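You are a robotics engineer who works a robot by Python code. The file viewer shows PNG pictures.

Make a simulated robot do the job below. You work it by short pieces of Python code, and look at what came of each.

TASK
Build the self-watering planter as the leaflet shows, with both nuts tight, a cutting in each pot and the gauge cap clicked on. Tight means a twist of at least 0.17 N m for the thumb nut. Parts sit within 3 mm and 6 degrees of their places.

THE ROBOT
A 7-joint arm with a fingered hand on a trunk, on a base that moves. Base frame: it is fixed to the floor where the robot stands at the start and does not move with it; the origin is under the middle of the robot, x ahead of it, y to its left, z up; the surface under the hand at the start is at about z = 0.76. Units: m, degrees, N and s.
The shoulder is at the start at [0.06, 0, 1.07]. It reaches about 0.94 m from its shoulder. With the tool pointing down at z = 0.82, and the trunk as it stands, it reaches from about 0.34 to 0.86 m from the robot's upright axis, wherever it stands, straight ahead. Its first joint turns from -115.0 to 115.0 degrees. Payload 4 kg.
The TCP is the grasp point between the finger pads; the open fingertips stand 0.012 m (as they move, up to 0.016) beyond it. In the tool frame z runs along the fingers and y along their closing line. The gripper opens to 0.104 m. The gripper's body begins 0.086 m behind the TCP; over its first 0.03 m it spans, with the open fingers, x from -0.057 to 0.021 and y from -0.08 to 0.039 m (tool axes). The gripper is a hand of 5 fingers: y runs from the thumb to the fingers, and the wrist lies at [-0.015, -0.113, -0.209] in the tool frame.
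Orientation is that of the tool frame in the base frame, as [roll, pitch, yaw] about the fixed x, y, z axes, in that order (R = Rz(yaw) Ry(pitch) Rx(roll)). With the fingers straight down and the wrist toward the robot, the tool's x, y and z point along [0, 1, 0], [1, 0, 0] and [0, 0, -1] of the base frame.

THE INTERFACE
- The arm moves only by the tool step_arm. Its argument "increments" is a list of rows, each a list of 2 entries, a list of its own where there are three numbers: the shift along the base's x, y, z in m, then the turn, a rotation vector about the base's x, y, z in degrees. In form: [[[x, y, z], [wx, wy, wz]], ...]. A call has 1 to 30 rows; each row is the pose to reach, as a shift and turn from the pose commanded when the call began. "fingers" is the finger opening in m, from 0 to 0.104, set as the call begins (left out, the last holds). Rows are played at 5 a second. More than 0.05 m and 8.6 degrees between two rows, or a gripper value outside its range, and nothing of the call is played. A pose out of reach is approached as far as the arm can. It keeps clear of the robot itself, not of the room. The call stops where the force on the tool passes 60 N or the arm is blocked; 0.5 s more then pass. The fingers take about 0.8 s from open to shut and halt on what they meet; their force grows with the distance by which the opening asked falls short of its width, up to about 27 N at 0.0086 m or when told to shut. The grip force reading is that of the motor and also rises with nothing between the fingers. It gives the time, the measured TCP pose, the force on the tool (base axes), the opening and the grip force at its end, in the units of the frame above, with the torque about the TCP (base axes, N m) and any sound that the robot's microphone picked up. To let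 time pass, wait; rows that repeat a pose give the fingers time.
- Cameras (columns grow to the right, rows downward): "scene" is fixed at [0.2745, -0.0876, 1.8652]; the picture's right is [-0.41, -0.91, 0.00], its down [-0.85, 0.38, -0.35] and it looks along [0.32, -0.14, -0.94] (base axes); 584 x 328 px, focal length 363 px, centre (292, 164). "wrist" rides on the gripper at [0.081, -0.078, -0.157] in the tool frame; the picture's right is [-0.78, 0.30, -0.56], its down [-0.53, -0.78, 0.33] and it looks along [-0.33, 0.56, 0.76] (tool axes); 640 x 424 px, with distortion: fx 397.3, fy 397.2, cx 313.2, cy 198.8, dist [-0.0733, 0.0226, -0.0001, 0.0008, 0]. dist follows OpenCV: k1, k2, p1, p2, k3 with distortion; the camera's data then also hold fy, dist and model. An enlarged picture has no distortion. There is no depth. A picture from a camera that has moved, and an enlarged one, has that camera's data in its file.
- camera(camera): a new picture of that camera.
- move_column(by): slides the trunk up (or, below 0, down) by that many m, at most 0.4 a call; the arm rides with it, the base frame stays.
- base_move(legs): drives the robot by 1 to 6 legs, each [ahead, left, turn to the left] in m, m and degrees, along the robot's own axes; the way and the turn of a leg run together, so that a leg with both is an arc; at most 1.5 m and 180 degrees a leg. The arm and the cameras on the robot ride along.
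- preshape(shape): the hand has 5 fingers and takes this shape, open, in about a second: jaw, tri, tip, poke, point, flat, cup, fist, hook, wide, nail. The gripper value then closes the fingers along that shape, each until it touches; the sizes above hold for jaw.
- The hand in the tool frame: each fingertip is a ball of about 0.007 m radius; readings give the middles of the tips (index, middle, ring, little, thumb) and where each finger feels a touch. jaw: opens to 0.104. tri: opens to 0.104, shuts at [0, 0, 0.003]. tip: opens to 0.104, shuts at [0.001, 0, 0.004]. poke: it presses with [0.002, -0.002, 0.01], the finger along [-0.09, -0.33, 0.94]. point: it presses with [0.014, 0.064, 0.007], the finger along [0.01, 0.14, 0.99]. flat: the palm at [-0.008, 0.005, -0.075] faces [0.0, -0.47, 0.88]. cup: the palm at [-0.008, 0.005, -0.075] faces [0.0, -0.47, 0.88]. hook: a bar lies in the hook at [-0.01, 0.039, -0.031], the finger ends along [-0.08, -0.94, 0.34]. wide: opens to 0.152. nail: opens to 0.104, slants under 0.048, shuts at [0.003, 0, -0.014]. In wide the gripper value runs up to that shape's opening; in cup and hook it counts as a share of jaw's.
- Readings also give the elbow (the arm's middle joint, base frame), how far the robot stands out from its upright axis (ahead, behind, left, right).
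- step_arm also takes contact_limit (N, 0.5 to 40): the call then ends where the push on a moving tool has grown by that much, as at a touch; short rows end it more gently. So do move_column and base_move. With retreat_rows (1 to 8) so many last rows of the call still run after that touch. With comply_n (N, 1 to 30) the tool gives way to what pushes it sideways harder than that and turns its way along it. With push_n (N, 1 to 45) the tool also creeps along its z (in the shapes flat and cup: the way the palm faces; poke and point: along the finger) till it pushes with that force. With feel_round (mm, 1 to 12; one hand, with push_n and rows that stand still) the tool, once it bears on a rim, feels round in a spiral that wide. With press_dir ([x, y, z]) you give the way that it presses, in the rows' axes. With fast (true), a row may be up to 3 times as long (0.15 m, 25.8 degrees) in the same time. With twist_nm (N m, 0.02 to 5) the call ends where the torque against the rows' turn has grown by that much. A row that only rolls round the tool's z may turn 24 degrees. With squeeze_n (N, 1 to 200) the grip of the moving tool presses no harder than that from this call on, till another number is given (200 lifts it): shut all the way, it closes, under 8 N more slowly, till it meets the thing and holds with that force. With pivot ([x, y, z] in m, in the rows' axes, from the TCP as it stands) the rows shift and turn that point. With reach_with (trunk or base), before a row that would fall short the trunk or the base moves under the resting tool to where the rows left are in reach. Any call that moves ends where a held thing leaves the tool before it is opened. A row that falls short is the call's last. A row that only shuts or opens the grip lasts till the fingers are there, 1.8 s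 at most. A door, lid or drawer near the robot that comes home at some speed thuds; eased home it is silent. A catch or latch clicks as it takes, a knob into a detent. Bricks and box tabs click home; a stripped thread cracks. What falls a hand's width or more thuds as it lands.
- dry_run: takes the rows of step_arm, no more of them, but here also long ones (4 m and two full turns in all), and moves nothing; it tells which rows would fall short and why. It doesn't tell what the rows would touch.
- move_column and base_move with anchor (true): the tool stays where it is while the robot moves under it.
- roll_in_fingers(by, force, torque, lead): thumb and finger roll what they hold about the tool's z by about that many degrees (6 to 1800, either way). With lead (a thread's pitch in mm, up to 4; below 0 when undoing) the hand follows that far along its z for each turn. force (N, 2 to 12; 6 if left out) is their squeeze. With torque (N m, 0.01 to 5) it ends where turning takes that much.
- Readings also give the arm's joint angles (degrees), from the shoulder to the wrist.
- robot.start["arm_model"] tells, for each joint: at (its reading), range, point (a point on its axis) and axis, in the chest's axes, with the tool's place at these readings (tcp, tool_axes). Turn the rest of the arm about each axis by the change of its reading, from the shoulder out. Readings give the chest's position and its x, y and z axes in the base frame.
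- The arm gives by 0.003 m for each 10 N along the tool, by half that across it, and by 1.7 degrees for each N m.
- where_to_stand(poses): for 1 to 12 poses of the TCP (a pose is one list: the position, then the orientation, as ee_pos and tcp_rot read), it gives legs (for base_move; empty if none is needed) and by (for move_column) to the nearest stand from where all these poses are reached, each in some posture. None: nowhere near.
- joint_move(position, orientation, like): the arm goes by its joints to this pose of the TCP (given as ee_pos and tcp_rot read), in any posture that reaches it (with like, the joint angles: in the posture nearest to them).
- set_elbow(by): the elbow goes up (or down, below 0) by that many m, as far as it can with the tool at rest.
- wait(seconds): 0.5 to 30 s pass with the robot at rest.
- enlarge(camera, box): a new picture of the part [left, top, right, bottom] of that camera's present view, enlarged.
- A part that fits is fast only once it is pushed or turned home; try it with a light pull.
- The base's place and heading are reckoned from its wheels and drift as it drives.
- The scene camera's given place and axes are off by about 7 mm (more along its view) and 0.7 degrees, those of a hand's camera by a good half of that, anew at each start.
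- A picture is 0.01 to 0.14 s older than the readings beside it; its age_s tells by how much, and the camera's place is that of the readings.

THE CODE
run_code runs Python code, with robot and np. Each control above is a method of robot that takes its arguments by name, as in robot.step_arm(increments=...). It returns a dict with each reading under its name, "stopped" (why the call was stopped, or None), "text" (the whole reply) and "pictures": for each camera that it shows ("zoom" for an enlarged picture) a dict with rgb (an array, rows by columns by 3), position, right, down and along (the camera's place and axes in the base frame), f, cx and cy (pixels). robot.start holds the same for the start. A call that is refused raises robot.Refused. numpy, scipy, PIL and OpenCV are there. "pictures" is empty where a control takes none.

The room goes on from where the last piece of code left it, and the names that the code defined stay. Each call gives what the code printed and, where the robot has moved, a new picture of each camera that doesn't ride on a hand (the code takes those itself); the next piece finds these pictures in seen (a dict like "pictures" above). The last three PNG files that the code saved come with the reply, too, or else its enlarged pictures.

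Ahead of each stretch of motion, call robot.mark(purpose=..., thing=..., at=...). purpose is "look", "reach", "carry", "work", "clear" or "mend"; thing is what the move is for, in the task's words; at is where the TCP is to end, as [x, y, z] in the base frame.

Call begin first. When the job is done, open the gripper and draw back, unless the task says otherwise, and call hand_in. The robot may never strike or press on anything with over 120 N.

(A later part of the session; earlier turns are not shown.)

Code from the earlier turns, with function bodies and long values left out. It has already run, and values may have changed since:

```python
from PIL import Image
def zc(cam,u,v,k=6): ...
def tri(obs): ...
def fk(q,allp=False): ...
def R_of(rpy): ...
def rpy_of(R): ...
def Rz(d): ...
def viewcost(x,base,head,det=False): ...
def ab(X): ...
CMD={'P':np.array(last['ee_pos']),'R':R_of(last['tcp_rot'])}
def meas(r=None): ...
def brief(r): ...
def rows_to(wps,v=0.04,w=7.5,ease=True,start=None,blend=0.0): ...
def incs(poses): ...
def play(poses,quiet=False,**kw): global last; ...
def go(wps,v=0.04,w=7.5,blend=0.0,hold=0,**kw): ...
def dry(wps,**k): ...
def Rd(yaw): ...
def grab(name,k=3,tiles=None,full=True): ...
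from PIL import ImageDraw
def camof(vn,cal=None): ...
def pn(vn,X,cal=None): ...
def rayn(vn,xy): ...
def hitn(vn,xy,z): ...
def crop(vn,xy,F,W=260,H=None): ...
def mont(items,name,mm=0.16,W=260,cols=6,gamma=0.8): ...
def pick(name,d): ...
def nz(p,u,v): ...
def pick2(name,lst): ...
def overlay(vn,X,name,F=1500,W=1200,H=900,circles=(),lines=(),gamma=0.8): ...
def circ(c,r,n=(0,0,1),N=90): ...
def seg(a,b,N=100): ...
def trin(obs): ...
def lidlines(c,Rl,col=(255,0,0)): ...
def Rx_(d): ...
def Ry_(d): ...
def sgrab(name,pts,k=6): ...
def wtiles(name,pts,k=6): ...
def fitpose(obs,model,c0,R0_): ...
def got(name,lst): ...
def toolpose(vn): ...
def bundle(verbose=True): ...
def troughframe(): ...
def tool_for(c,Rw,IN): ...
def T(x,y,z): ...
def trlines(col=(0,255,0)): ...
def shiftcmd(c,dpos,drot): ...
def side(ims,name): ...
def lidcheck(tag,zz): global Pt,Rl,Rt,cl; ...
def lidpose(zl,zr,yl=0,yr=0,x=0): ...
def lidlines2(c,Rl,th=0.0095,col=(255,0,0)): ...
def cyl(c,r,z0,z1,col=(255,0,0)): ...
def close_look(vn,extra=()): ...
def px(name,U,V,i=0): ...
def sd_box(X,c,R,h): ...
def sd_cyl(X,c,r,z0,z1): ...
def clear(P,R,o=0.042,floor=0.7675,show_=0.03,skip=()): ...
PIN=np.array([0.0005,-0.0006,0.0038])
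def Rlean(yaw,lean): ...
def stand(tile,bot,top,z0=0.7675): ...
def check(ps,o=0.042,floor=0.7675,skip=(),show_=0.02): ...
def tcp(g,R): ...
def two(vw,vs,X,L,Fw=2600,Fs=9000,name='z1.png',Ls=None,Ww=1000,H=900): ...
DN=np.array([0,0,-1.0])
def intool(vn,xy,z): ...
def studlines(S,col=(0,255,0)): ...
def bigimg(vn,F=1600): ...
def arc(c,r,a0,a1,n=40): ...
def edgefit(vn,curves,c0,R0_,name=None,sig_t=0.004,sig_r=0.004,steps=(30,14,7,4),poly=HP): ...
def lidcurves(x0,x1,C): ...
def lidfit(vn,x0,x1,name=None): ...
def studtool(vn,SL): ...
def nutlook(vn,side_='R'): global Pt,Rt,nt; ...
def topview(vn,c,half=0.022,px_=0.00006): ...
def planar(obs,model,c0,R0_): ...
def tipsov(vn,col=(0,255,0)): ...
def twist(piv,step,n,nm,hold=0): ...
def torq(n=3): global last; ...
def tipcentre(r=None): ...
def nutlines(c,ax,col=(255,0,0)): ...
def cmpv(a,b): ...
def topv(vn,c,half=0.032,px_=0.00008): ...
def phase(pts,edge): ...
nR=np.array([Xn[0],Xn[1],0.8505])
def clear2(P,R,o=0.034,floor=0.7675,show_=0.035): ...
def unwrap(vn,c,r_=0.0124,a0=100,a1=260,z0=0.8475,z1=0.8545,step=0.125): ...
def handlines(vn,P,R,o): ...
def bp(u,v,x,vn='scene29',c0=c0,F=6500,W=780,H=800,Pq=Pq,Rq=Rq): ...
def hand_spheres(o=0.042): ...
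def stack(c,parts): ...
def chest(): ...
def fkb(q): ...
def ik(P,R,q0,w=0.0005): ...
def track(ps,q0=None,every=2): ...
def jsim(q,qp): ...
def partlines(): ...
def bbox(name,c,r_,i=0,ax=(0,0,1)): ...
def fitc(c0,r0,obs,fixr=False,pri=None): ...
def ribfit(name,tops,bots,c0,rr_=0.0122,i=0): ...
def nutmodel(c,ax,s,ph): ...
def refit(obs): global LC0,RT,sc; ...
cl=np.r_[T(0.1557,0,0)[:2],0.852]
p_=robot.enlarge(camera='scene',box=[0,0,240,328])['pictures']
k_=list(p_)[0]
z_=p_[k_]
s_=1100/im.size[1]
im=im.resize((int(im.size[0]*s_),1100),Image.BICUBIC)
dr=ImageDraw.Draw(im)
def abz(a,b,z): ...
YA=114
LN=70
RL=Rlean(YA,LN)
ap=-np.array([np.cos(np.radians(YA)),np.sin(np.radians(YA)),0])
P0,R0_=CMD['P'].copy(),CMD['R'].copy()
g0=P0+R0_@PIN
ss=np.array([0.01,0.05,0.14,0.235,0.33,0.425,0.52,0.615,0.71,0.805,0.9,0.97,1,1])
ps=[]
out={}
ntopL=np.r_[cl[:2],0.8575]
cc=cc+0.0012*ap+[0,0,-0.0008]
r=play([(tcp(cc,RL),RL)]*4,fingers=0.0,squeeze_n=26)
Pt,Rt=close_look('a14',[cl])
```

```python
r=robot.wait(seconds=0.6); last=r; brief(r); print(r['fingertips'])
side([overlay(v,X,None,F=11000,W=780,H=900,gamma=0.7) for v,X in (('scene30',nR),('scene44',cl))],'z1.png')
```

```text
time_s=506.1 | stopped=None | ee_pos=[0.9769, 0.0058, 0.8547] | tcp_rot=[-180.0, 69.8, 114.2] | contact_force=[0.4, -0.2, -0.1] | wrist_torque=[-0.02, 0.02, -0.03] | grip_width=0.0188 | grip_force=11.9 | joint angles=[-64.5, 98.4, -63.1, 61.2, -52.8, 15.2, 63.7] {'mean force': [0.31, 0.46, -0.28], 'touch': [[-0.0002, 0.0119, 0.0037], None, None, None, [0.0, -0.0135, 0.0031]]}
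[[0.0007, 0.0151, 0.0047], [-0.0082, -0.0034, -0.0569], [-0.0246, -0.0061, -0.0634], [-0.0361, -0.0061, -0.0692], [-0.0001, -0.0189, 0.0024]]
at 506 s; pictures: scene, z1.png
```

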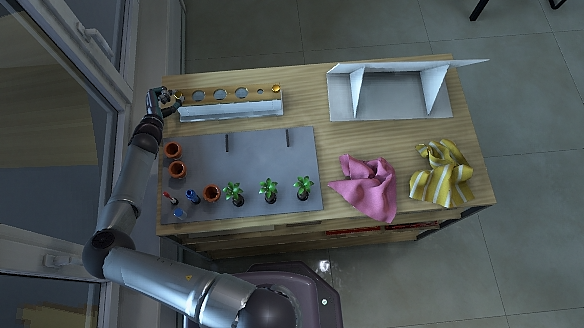

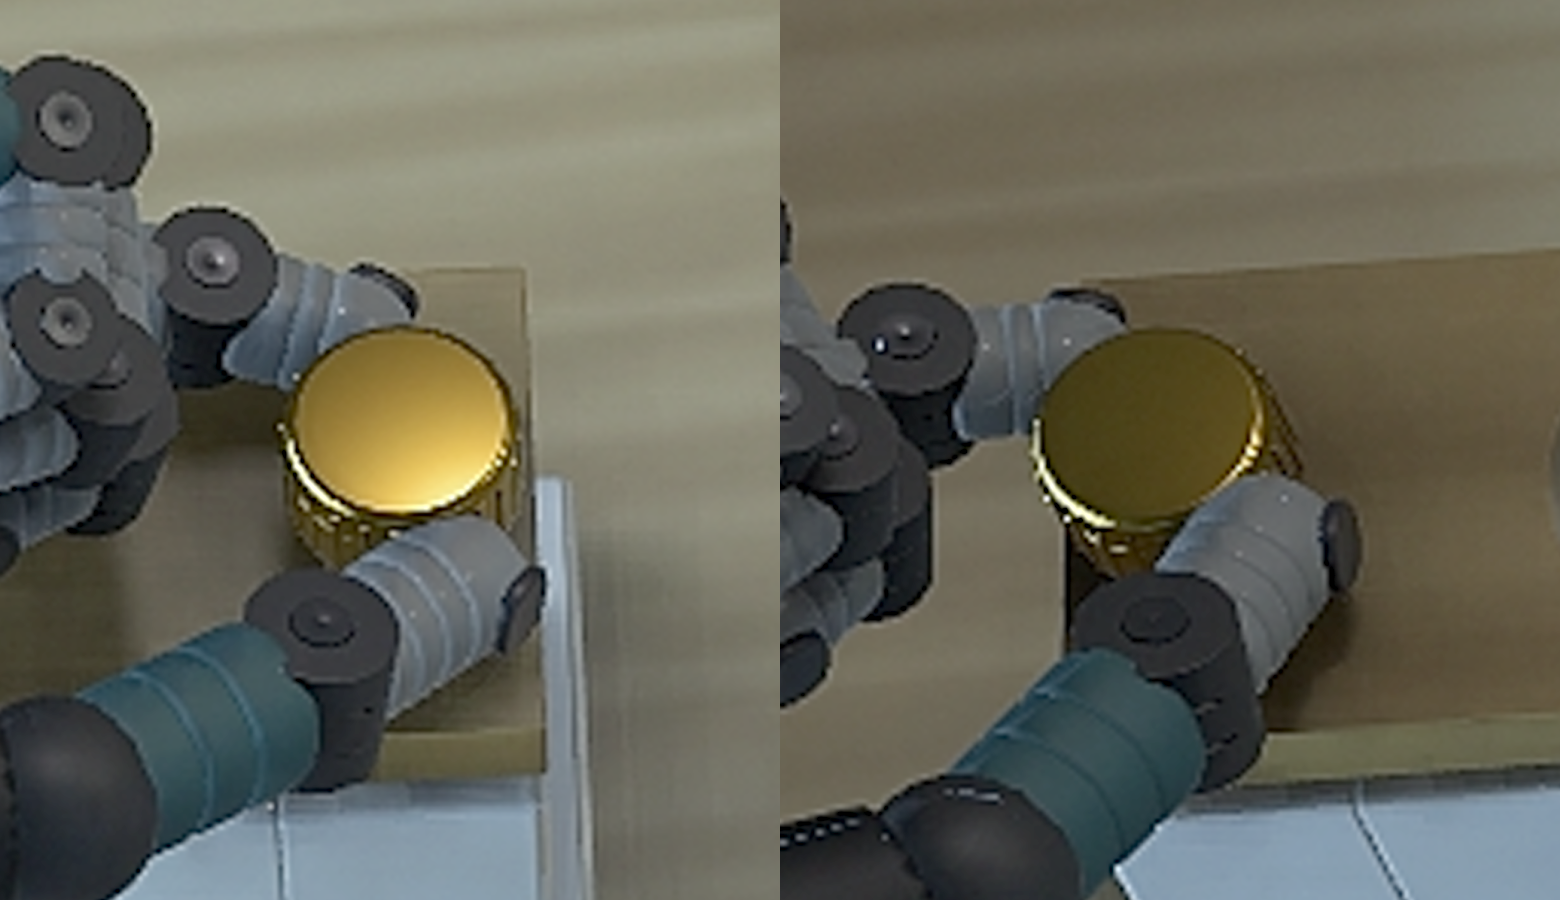

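```python
cc=cc+0.0014*ap+[0,0,-0.0008]
r=play([(tcp(cc,RL),RL)]*2,fingers=0.032,quiet=True)
r=play([(tcp(cc,RL),RL)]*4,fingers=0.0,squeeze_n=23)
print(r['fingertips'],np.array(r['ee_pos'])+R_of(r['tcp_rot'])@PIN)
Pt,Rt=close_look('a15',[cl]); sgrab('scene45',[cl])
two('a15','scene45',cl,nutlines(ntopL,DN)+tipsov('a15'),Fw=2200)
```

```text
time_s=509.1 | stopped=None | ee_pos=[0.9772, 0.0046, 0.8524] | tcp_rot=[-179.7, 69.8, 114.6] | contact_force=[0.1, -0.4, 0.0] | wrist_torque=[0.01, -0.04, 0.03] | grip_width=0.0185 | grip_force=23.1 | joint angles=[-64.5, 98.8, -63.5, 61.2, -52.7, 15.0, 64.2] {'mean force': [-0.36, -0.4, 0.03], 'touch': [[0.0004, 0.0123, 0.0039], None, None, None, [0.0002, -0.0133, 0.0021]], "joints allow a turn about the tool's z of": [10.0, -80.0]}
[[-0.0004, 0.0152, 0.0034], [-0.0095, -0.0027, -0.0584], [-0.0244, -0.0056, -0.0642], [-0.0359, -0.007, -0.0692], [-0.0003, -0.0173, 0.0029]] [0.978  0.0013 0.8506]
at 509 s; pictures: scene, z1.png
```

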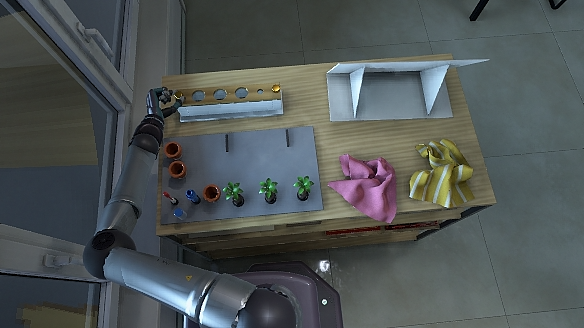

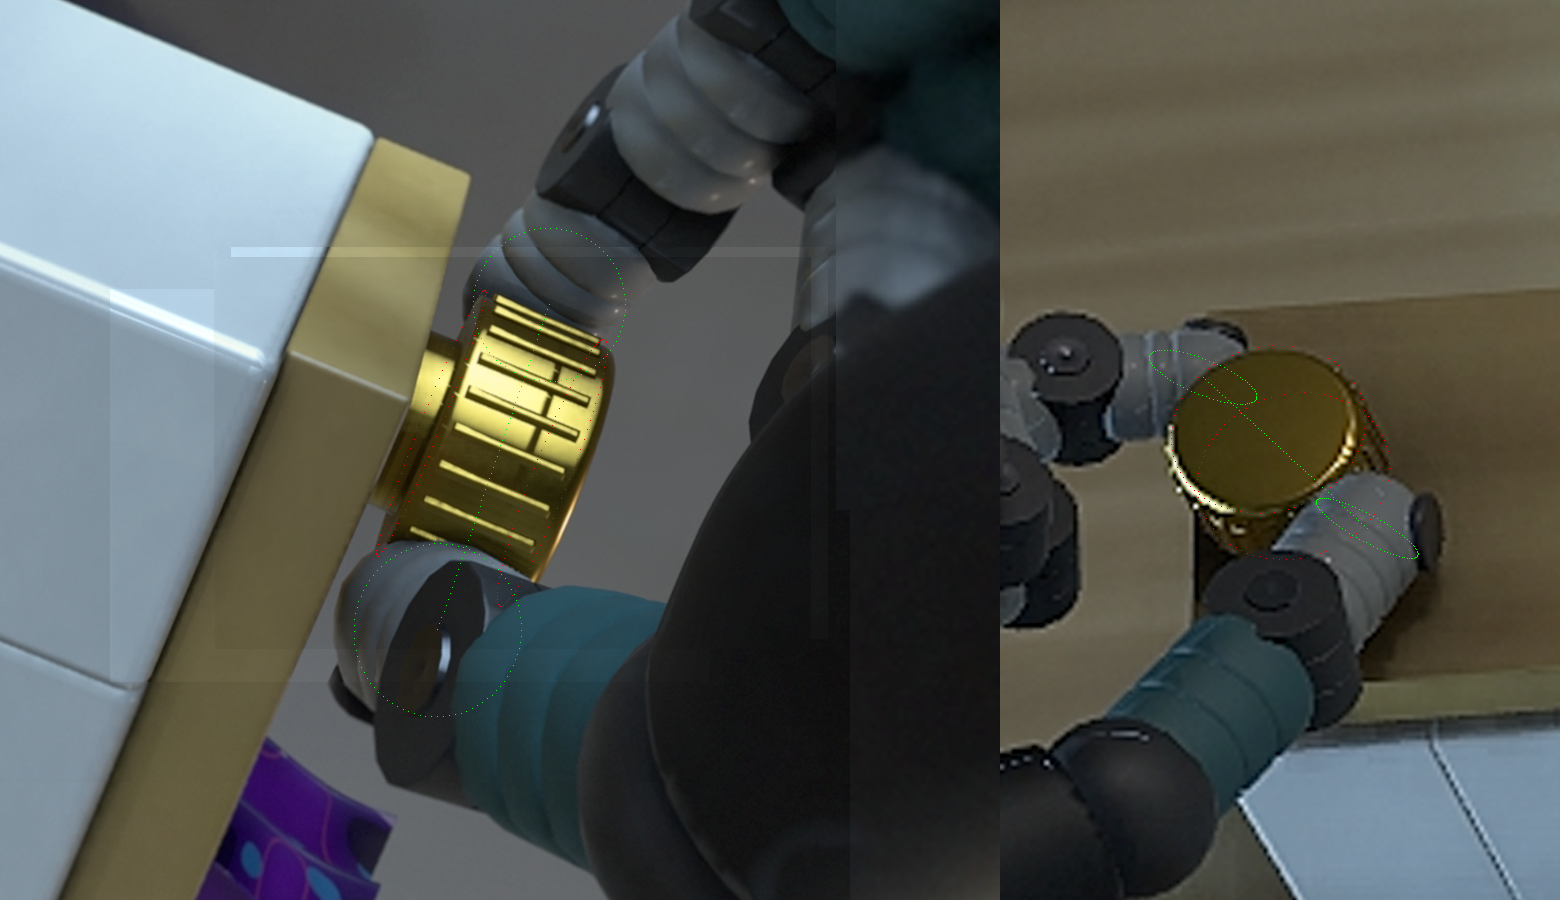

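```python
robot.mark(purpose='work',thing='thumb nut',at=CMD['P'].round(4).tolist())
PV=np.array([0.001,-0.001,0.0025])
r=twist(PV,2.0,5,0.22)
print(r['fingertips'],np.array(r['ee_pos'])+R_of(r['tcp_rot'])@PIN)
T1,F1_=torq(2); print(last['grip_force'])
Pt,Rt=close_look('a16',[cl]); sgrab('scene46',[cl])
two('a16','scene46',cl,nutlines(ntopL,DN)+tipsov('a16'),Fw=2200)
side([overlay(v,ntopL,None,F=16000,W=520,H=620,gamma=0.6) for v in ('scene43','scene45','scene46')],'z2.png')
```

```text
time_s=510.7 | stopped=None | ee_pos=[0.9785, 0.0028, 0.8516] | tcp_rot=[-179.7, 69.9, 104.4] | contact_force=[1.0, -3.3, -0.5] | wrist_torque=[0.03, 0.0, 0.09] | grip_width=0.0181 | grip_force=23.2 | joint angles=[-57.8, 94.3, -50.4, 50.4, -47.3, 32.6, 48.7] {'touch': [[0.0014, 0.0116, 0.0024], None, None, None, [-0.0004, -0.0123, 0.0017]], "joints allow a turn about the tool's z of": [20.0, -70.0]}
[[-0.0004, 0.0152, 0.0034], [-0.0086, -0.0014, -0.0592], [-0.0251, -0.0045, -0.0649], [-0.037, -0.0062, -0.0698], [-0.0003, -0.0173, 0.0029]] [ 0.9787 -0.0006  0.8498]
torque [-0.01  -0.015  0.075] [0.07, 0.08] force [ 1.73 -2.68 -0.08]
22.9
at 512 s; pictures: scene, z1.png, z2.png
```

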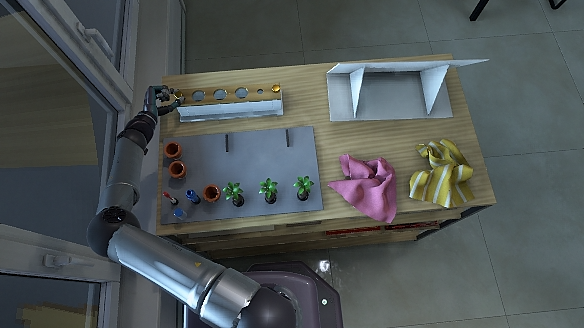

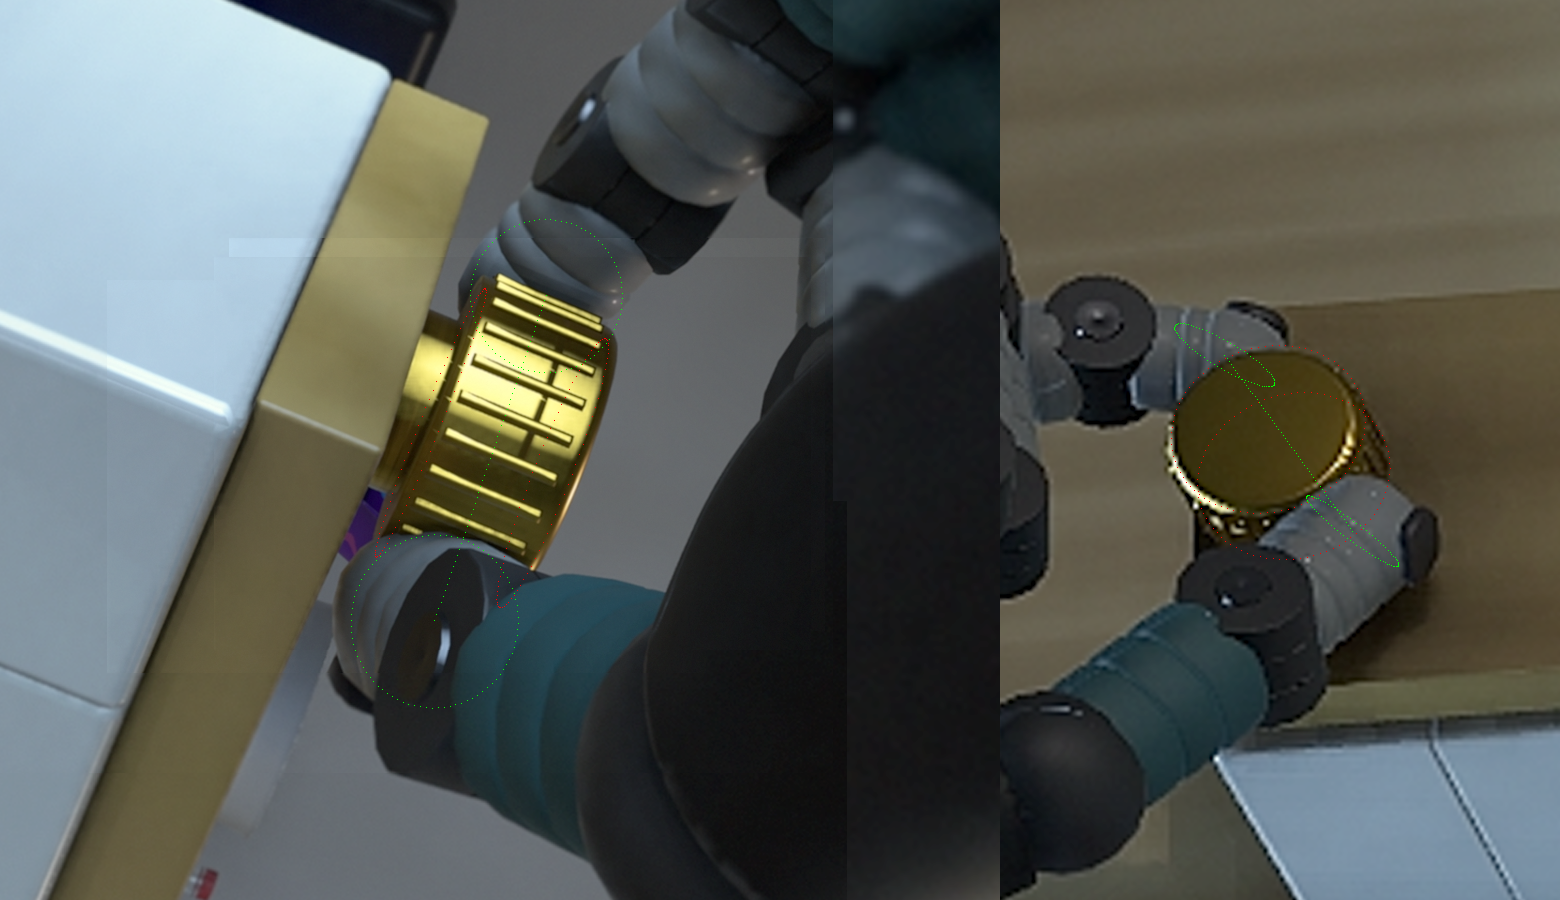

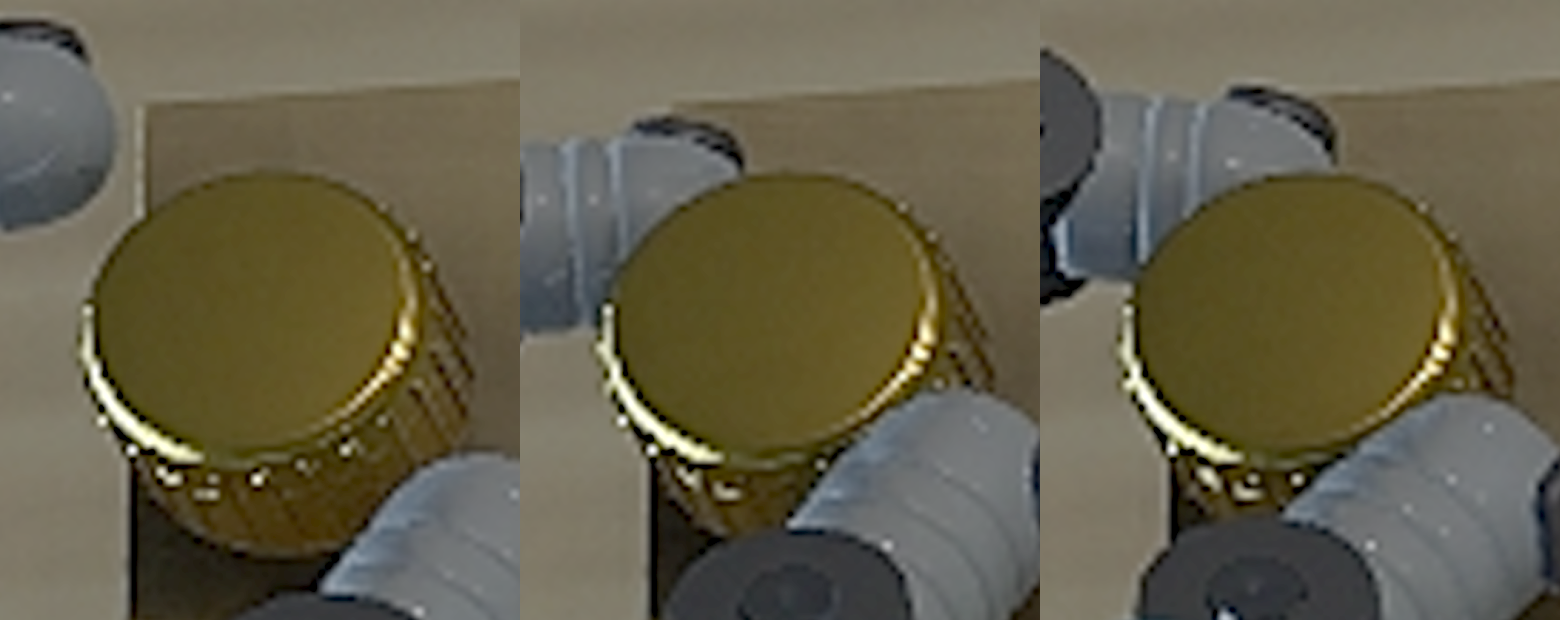

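```python
cc=np.r_[cl[:2],0.8519]+0.0014*ap
robot.mark(purpose='reach',thing='thumb nut',at=tcp(cc,RL).round(4).tolist())
ps=[(CMD['P'],CMD['R'])]+[(tcp(cc,Rlean(y,LN)),Rlean(y,LN)) for y in (107,111,114,114)]
r=play(ps,fingers=0.032)
print(np.array(r['ee_pos'])+R_of(r['tcp_rot'])@PIN)
Pt,Rt=close_look('a17',[cl]); sgrab('scene47',[cl])
def ballview(vs,name='z1.png',extra=[]):
    a=overlay(vs,cl,None,F=13000,W=900,H=900,gamma=0.7,lines=[(circ(np.r_[cl[:2],0.8518],0.012),(255,0,0)),(seg(np.r_[cl[:2],0.8518]-0.035*CMD['R'][:,1],np.r_[cl[:2],0.8518]+0.035*CMD['R'][:,1],300),(0,255,0))]+extra)
    return a
side([ballview('scene47'),overlay('a17',cl,None,F=2200,W=660,H=900,lines=nutlines(ntopL,DN)+tipsov('a17'))],'z1.png')
```

```text
time_s=513.6 | stopped=None | ee_pos=[0.9759, 0.0068, 0.8536] | tcp_rot=[-179.5, 70.0, 114.3] | contact_force=[-0.6, -0.4, -0.5] | wrist_torque=[0.02, -0.02, 0.0] | grip_width=0.0342 | grip_force=0.1 | joint angles=[-64.0, 97.9, -61.6, 60.7, -54.5, 16.6, 64.0] {"joints allow a turn about the tool's z of": [10.0, -80.0]}
[0.9767 0.0034 0.8518]
at 514 s; pictures: scene, z1.png
```

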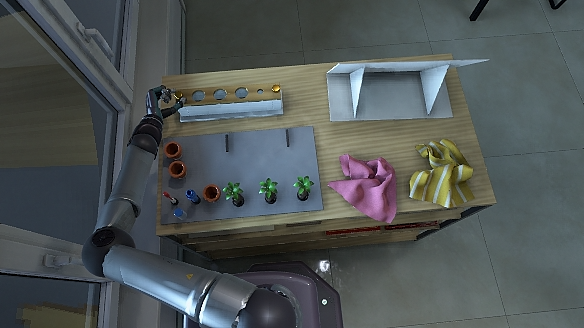

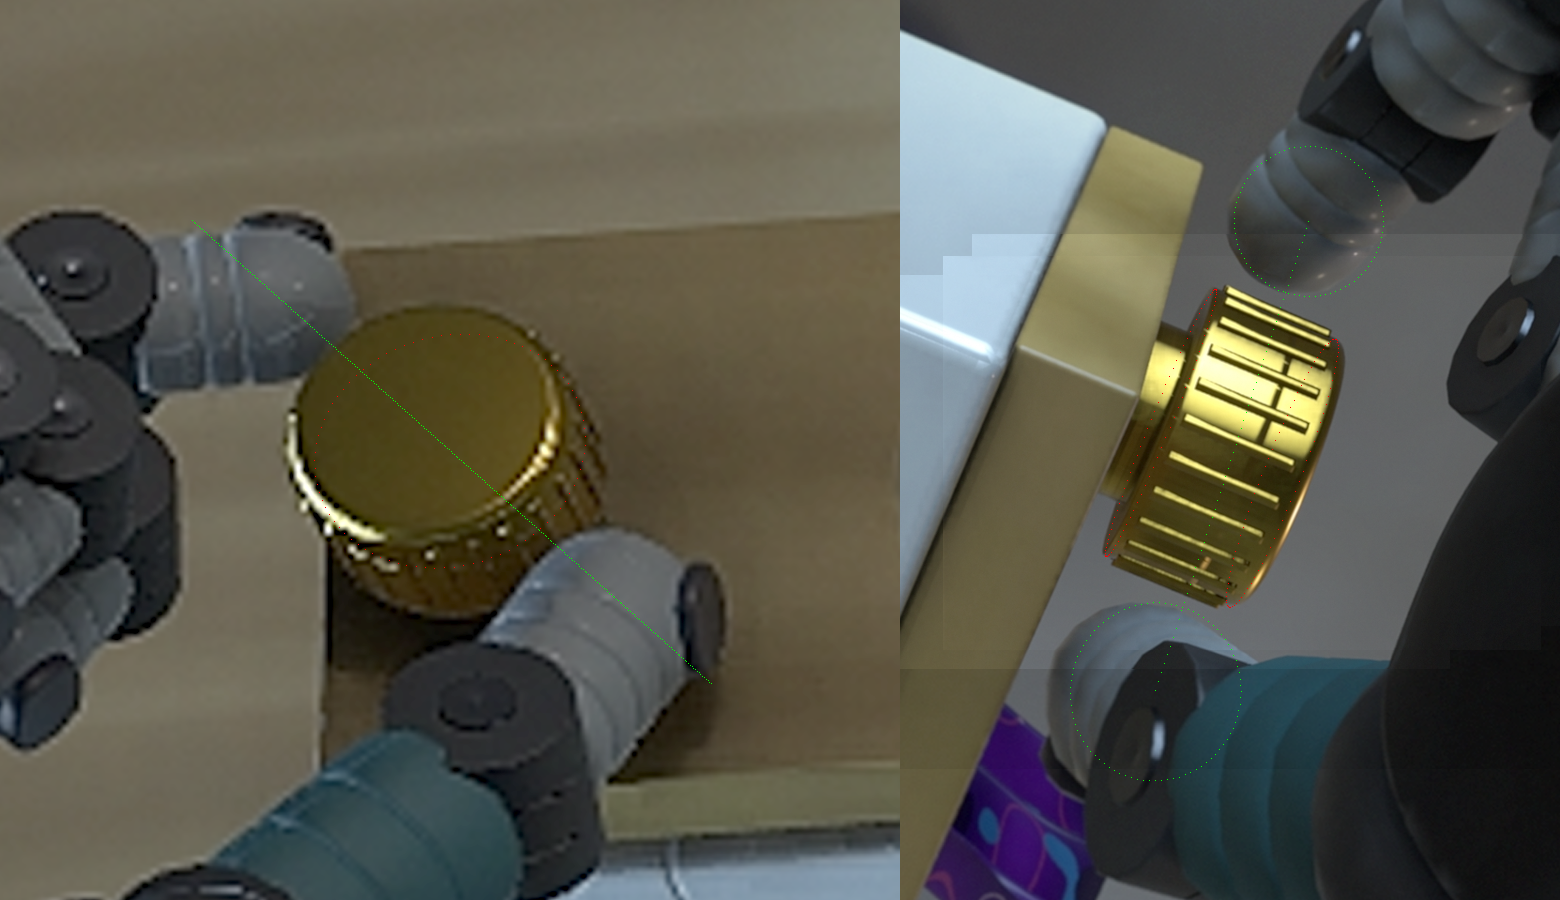

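```python
r=play([(CMD['P'],CMD['R'])]*4,fingers=0.0,squeeze_n=26)
print(r['fingertips'],np.array(r['ee_pos'])+R_of(r['tcp_rot'])@PIN)
Pt,Rt=close_look('a18',[cl]); sgrab('scene48',[cl])
side([ballview('scene48'),overlay('a18',cl,None,F=2200,W=660,H=900,lines=nutlines(ntopL,DN)+tipsov('a18'))],'z1.png')
```

```text
time_s=515.8 | stopped=None | ee_pos=[0.9764, 0.0064, 0.8527] | tcp_rot=[-179.5, 70.0, 114.8] | contact_force=[-1.0, -1.5, -3.7] | wrist_torque=[-0.02, 0.01, 0.05] | grip_width=0.0183 | grip_force=25.8 | joint angles=[-64.4, 98.3, -62.5, 61.1, -54.7, 15.6, 65.1] {'mean force': [-0.31, -0.49, -0.24], 'touch': [[0.001, 0.011, 0.004], None, None, None, [0.0002, -0.0134, 0.0018]], "joints allow a turn about the tool's z of": [10.0, -80.0]}
[[0.0007, 0.0149, 0.0027], [-0.0076, -0.0031, -0.0577], [-0.025, -0.0074, -0.0647], [-0.0358, -0.0066, -0.0704], [-0.0001, -0.0185, 0.0023]] [0.9772 0.0031 0.8509]
at 516 s; pictures: scene, z1.png
```

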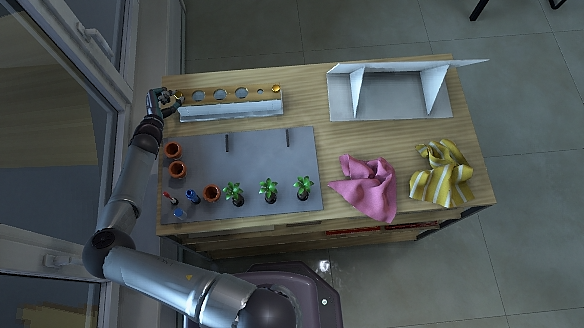

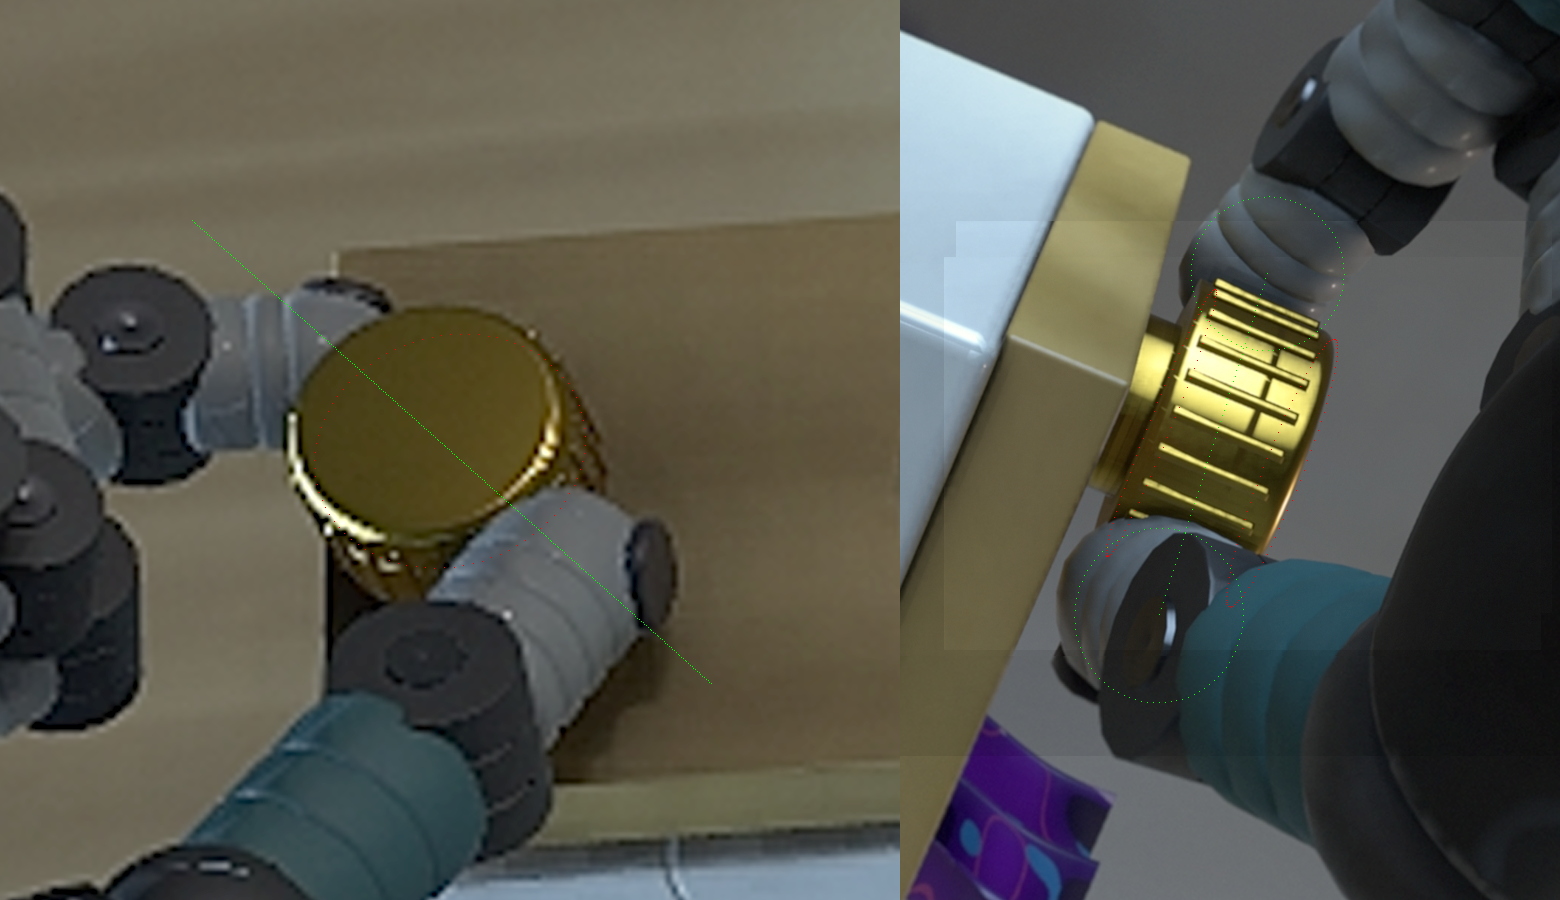

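```python
robot.mark(purpose='work',thing='thumb nut',at=CMD['P'].round(4).tolist())
PV=np.array([0.0005,-0.0012,0.0035])
def tw(ang,back=0.0,nm=0.3,n=None,hold=2):
    P,R=CMD['P'].copy(),CMD['R'].copy(); c_=P+R@PV; n=n or max(1,int(round(ang/2)))
    a_=R[:,2].copy(); a_[2]=0; a_/=np.linalg.norm(a_)
    ps=[(c_+Rz(-ang*k/n)@(P-c_)-a_*back*k/n,Rz(-ang*k/n)@R) for k in range(1,n+1)]
    r=play(ps+[ps[-1]]*hold,quiet=True,twist_nm=nm)
    Pm,Rm=meas(r); a_=Rm[:,2].copy(); a_[2]=0; a_/=np.linalg.norm(a_); F=np.array(r.get('mean force',r['contact_force']))
    print('yaw',r['tcp_rot'][2],'stop',r['stopped'],'Tz',r['wrist_torque'][2],'F along',round(F@a_,1),'across',round(F@Rm[:,1],1),'up',F[2],'grip',r['grip_force'],r['grip_width'],'pinch',(Pm+Rm@PIN).round(4),r.get('sound',''))
    return r,F@a_
r,fa=tw(6,0.0006)
T1,F1_=torq(2)
Pt,Rt=close_look('a19',[cl]); sgrab('scene49',[cl])
side([ballview('scene49'),overlay('a19',cl,None,F=2200,W=660,H=900,lines=nutlines(ntopL,DN)+tipsov('a19'))],'z1.png')
```

```text
yaw 109.3 stop None Tz -0.02 F along -0.1 across -0.5 up -3.8 grip 25.7 0.0181 pinch [0.9757 0.005  0.8507] 
torque [0.02  0.015 0.   ] [0.01, -0.01] force [-1.22  1.63 -3.8 ]
at 518 s; pictures: scene, z1.png
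```

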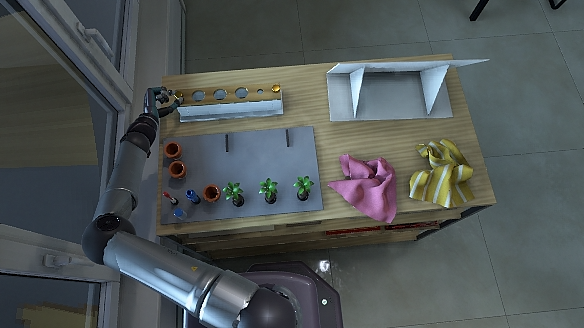

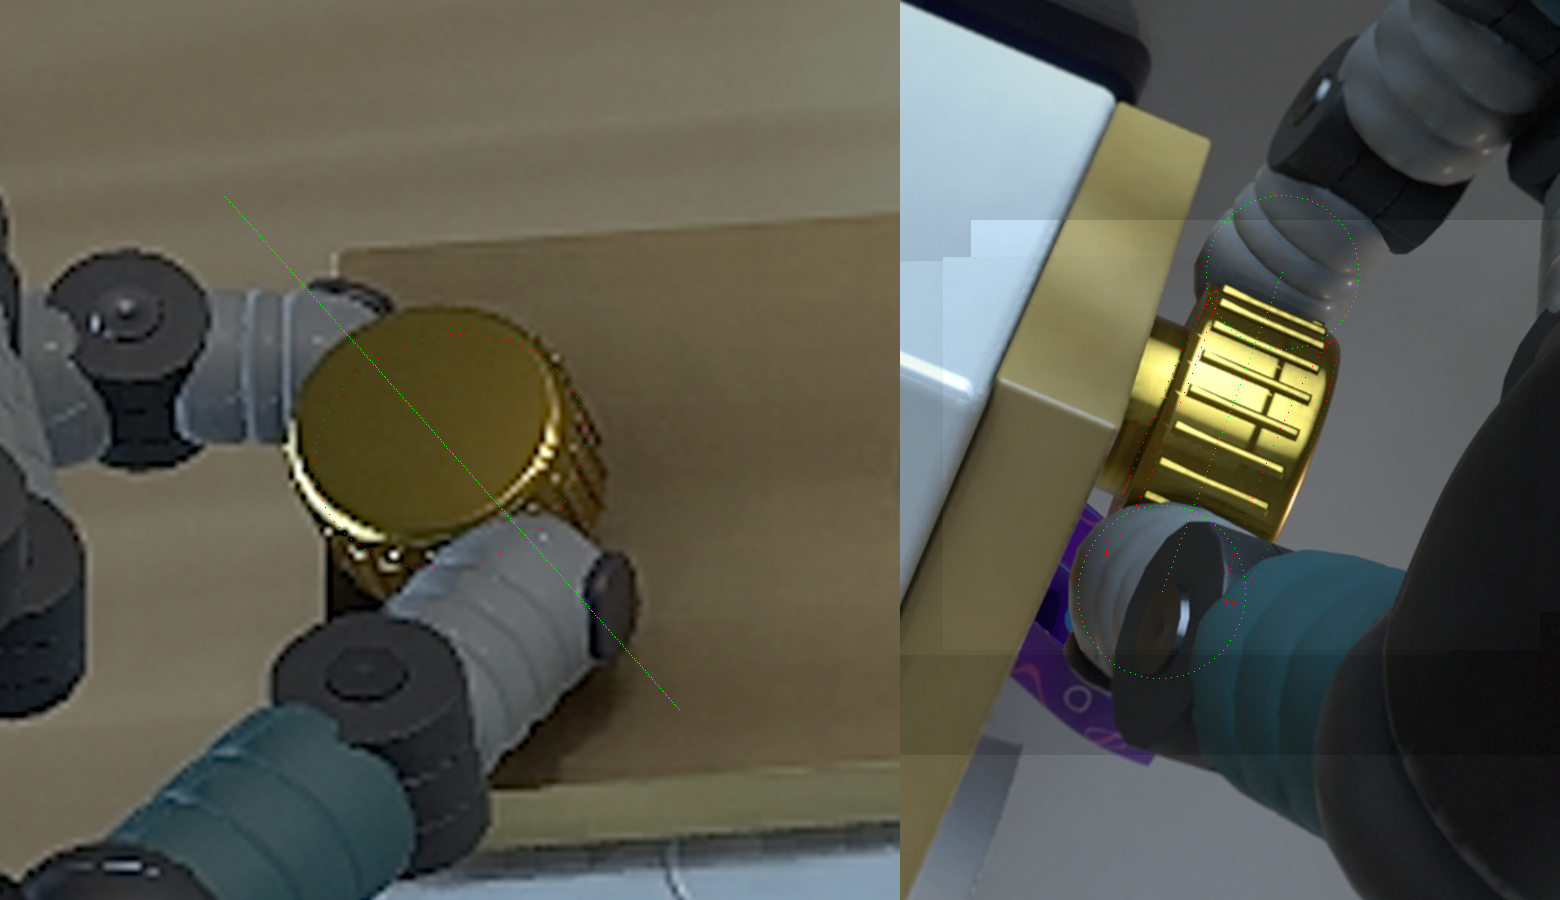

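```python
for i in range(3):
    r,fa=tw(3,-0.0009,nm=0.2,n=1,hold=2)
    if r['stopped']: break
T1,F1_=torq(2)
Pt,Rt=close_look('a20',[cl]); sgrab('scene50',[cl])
side([ballview('scene50'),overlay('a20',cl,None,F=2200,W=660,H=900,lines=nutlines(ntopL,DN)+tipsov('a20'))],'z1.png')
```

```text
yaw 105.3 stop None Tz 0.04 F along -3.6 across 0.3 up -3.88 grip 26.0 0.0182 pinch [0.9769 0.005  0.8511] 
yaw 102.4 stop None Tz 0.11 F along -3.5 across 0.2 up -4.03 grip 25.8 0.0182 pinch [0.9779 0.0051 0.8511] 
yaw 100.1 stop None Tz 0.15 F along -3.8 across 1.7 up -4.86 grip 26.0 0.0182 pinch [0.9784 0.0045 0.851 ] 
torque [0.015 0.025 0.14 ] [0.14, 0.14] force [ 0.8   4.89 -4.56]
at 521 s; pictures: scene, z1.png
```

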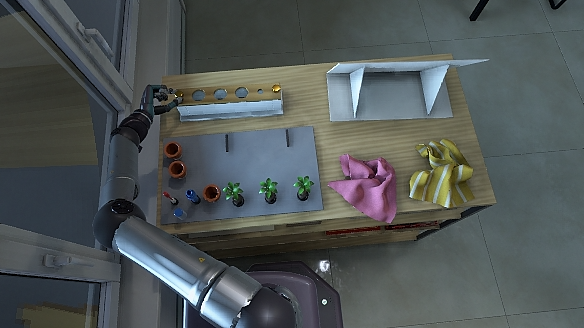

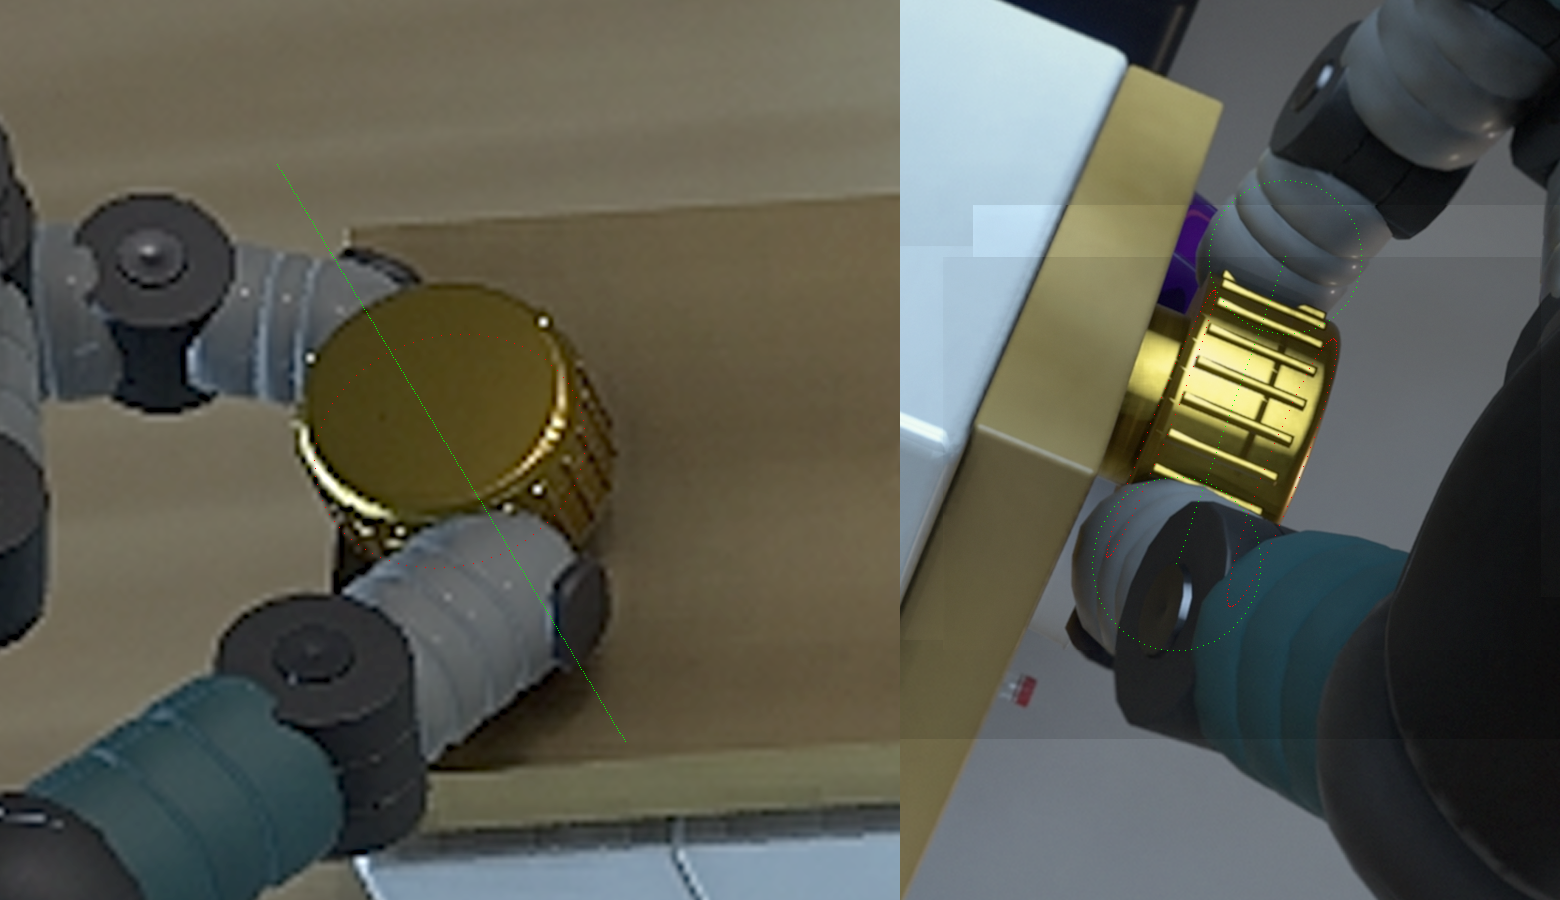

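```python
CMD['P']=CMD['P']+[0,0,-0.0016]
r,fa=tw(1.5,-0.0006,nm=0.15,n=1,hold=2)
if not r['stopped']: r,fa=tw(1.5,-0.0006,nm=0.15,n=1,hold=2)
T1,F1_=torq(2); print(last['fingertips'],last['touch'])
Pt,Rt=close_look('a21',[cl]); sgrab('scene51',[cl])
side([ballview('scene51'),overlay('a21',cl,None,F=2200,W=660,H=900,lines=nutlines(ntopL,DN)+tipsov('a21'))],'z1.png')
```

```text
yaw 98.4 stop None Tz 0.16 F along -3.7 across 1.3 up -5.47 grip 25.6 0.0182 pinch [0.9792 0.0024 0.8516] 
yaw 96.5 stop None Tz 0.18 F along -4.5 across 2.0 up -4.81 grip 25.6 0.0183 pinch [0.9793 0.002  0.8517] 
torque [ 0.035 -0.01   0.14 ] [0.15, 0.13] force [ 1.83  5.26 -4.38]
[[0.0024, 0.0154, 0.0031], [-0.0077, -0.0032, -0.0585], [-0.0242, -0.0044, -0.0659], [-0.0377, -0.0049, -0.0703], [0.0024, -0.0164, 0.0016]] [[0.0015, 0.0117, 0.0046], None, None, None, [0.0014, -0.0121, 0.0026]]
at 524 s; pictures: scene, z1.png
```

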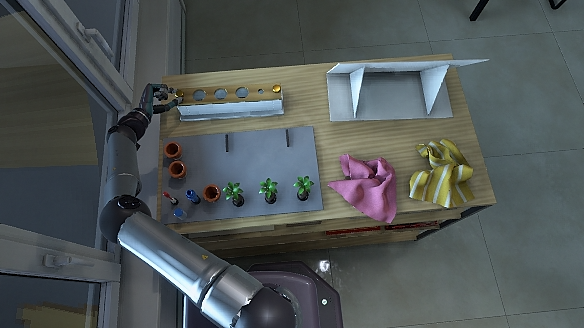

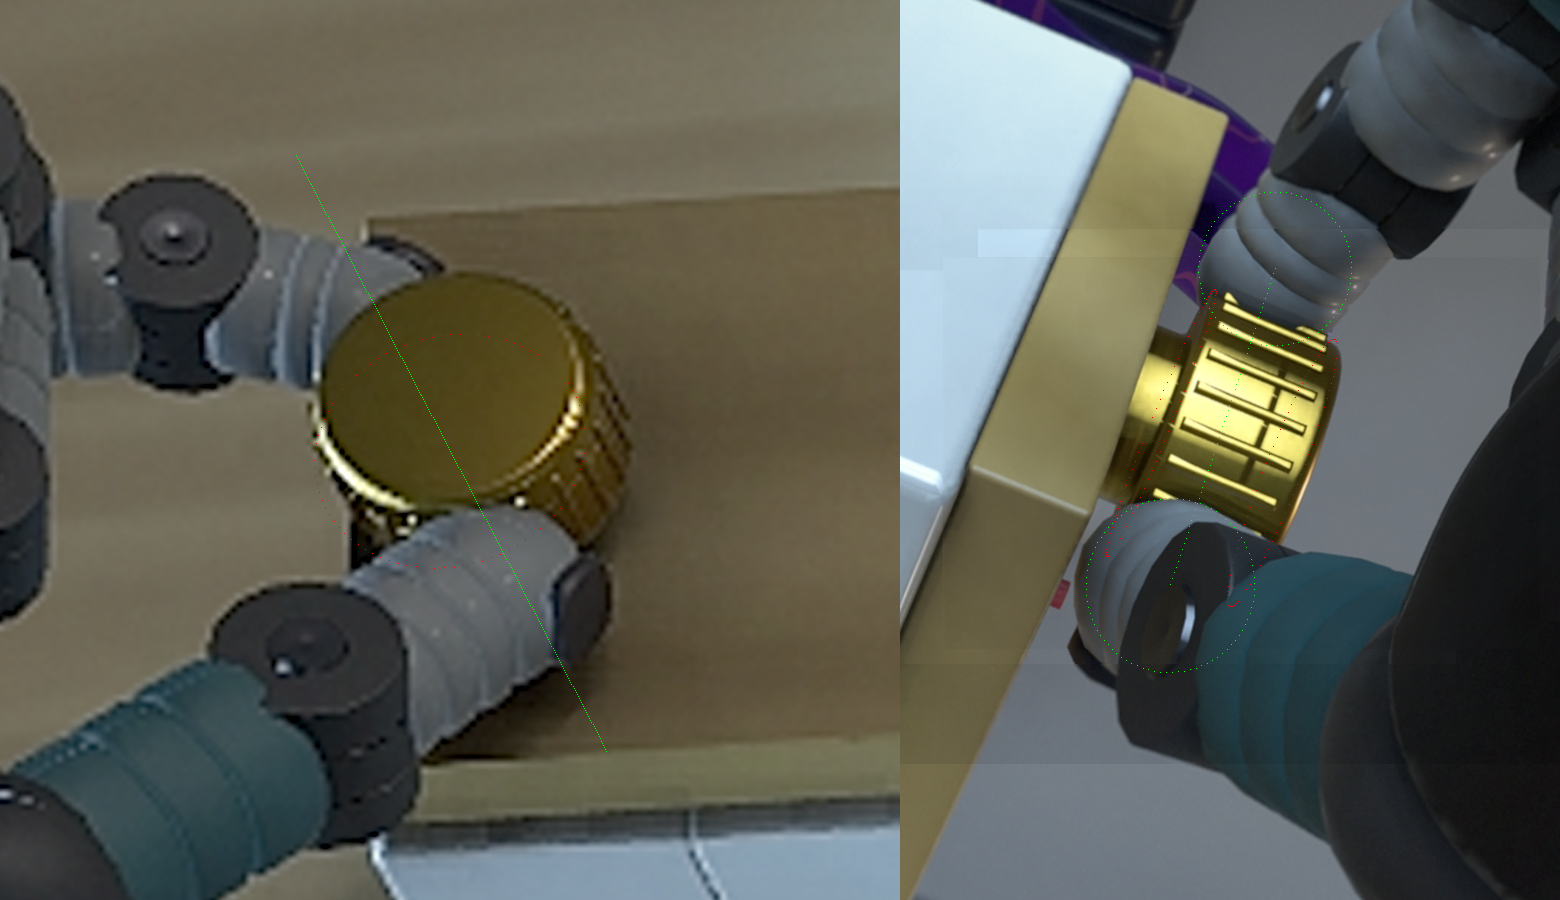

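```python
def nutxy(vs,u,v,F=13000,W=900,c=None):
    return hitn(vs,pn(vs,cl if c is None else c)+np.array([u-W/2,v-450])/F,0.8575)
n47=nutxy('scene47',424,421); n51=nutxy('scene51',447,388); print(n47,n51)
cl2=cl+(n51-n47); print(cl2)
for ln in (66,68,70):
  for y in (88,84,80):
    R_=Rlean(y,ln); print(ln,y,robot.dry_run(increments=incs([(tcp(cl2,R_),R_)]))['text'].split('\n')[0][:200], ik(tcp(cl2,R_),R_,np.array(last['joint angles']))[0].round(0),'b',round(((tcp(cl2,R_)+hand_spheres()[0]@R_.T)[:,:2]@[0.324,0.946]+hand_spheres()[1]).max(),3))
print(last['joint angles'],CMD['P']+CMD['R']@PIN)
```

```text
[0.9763 0.0038 0.8575] [0.9787 0.0009 0.8575]
[0.9788 0.0001 0.852 ]
66 88 every row is in reach [-47.  98. -42.  24. -35.  58.  34.] b 0.515
66 84 every row is in reach [-41. 105. -42.   6. -33.  70.  29.] b 0.525
66 80 would fall short: row 1 (row 1: joint 4 at its end (1 is at the shoulder); short by 0.002 m and 5.0 degrees; the last pose is in reach with the trunk moved by -0.1 m; with reach_with the robot looks f [-39. 106. -40.   2. -34.  73.  29.] b 0.536
68 88 every row is in reach [-46. 100. -42.  21. -36.  60.  33.] b 0.518
68 84 every row is in reach [-40. 106. -42.   2. -35.  71.  28.] b 0.529
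68 80 would fall short: row 1 (row 1: joint 4 at its end (1 is at the shoulder); short by 0.002 m and 5.0 degrees; the last pose is in reach with the trunk moved by -0.1 m; with reach_with the robot looks f [-39. 106. -40.   2. -36.  73.  28.] b 0.539
70 88 every row is in reach [-45. 101. -43.  18. -37.  62.  32.] b 0.521
70 84 every row is in reach [-40. 107. -41.   2. -37.  72.  27.] b 0.532
70 80 would fall short: row 1 (row 1: joint 4 at its end (1 is at the shoulder); short by 0.002 m and 6.0 degrees; the last pose is in reach with the trunk moved by -0.1 m; with reach_with the robot looks f [-40. 107. -40.   2. -38.  74.  28.] b 0.542
[-52.5, 95.4, -44.1, 38.4, -44.0, 46.2, 40.9] [ 0.9775 -0.0017  0.8503]
at 524 s; pictures: scene
```

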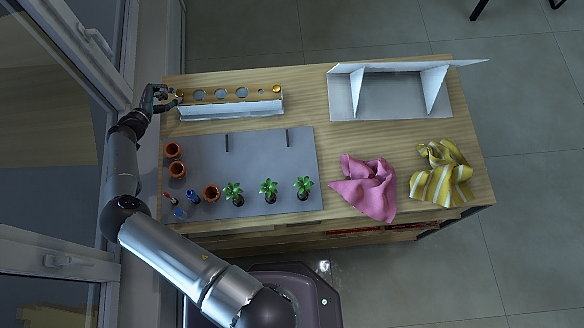

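```python
cl=cl2.copy(); ntopL=np.r_[cl[:2],0.8575]
YA=100; LN=69; RL=Rlean(YA,LN); ap=-np.array([np.cos(np.radians(YA)),np.sin(np.radians(YA)),0])
cc=np.r_[cl[:2],0.8524]+0.0016*ap
robot.mark(purpose='reach',thing='thumb nut',at=tcp(cc,RL).round(4).tolist())
ps=[(CMD['P'],CMD['R'])]+[(tcp(cc,RL),RL)]*3
r=play(ps,fingers=0.032)
print(np.array(r['ee_pos'])+R_of(r['tcp_rot'])@PIN,cc)
Pt,Rt=close_look('a22',[cl]); sgrab('scene52',[cl])
side([ballview('scene52'),overlay('a22',cl,None,F=2200,W=660,H=900,lines=nutlines(ntopL,DN)+tipsov('a22'))],'z1.png')
```

```text
time_s=526.2 | stopped=None | ee_pos=[0.9797, 0.004, 0.8569] | tcp_rot=[-179.8, 68.8, 100.3] | contact_force=[0.7, 0.2, -0.3] | wrist_torque=[-0.01, 0.03, 0.0] | grip_width=0.0304 | grip_force=0.1 | joint angles=[-54.5, 93.6, -45.9, 44.8, -45.9, 39.1, 44.1] {'mean force': [0.28, 0.0, 0.1], "joints allow a turn about the tool's z of": [30.0, -60.0]}
[0.9797 0.0006 0.8551] [ 0.979  -0.0014  0.8524]
at 526 s; pictures: scene, z1.png
```

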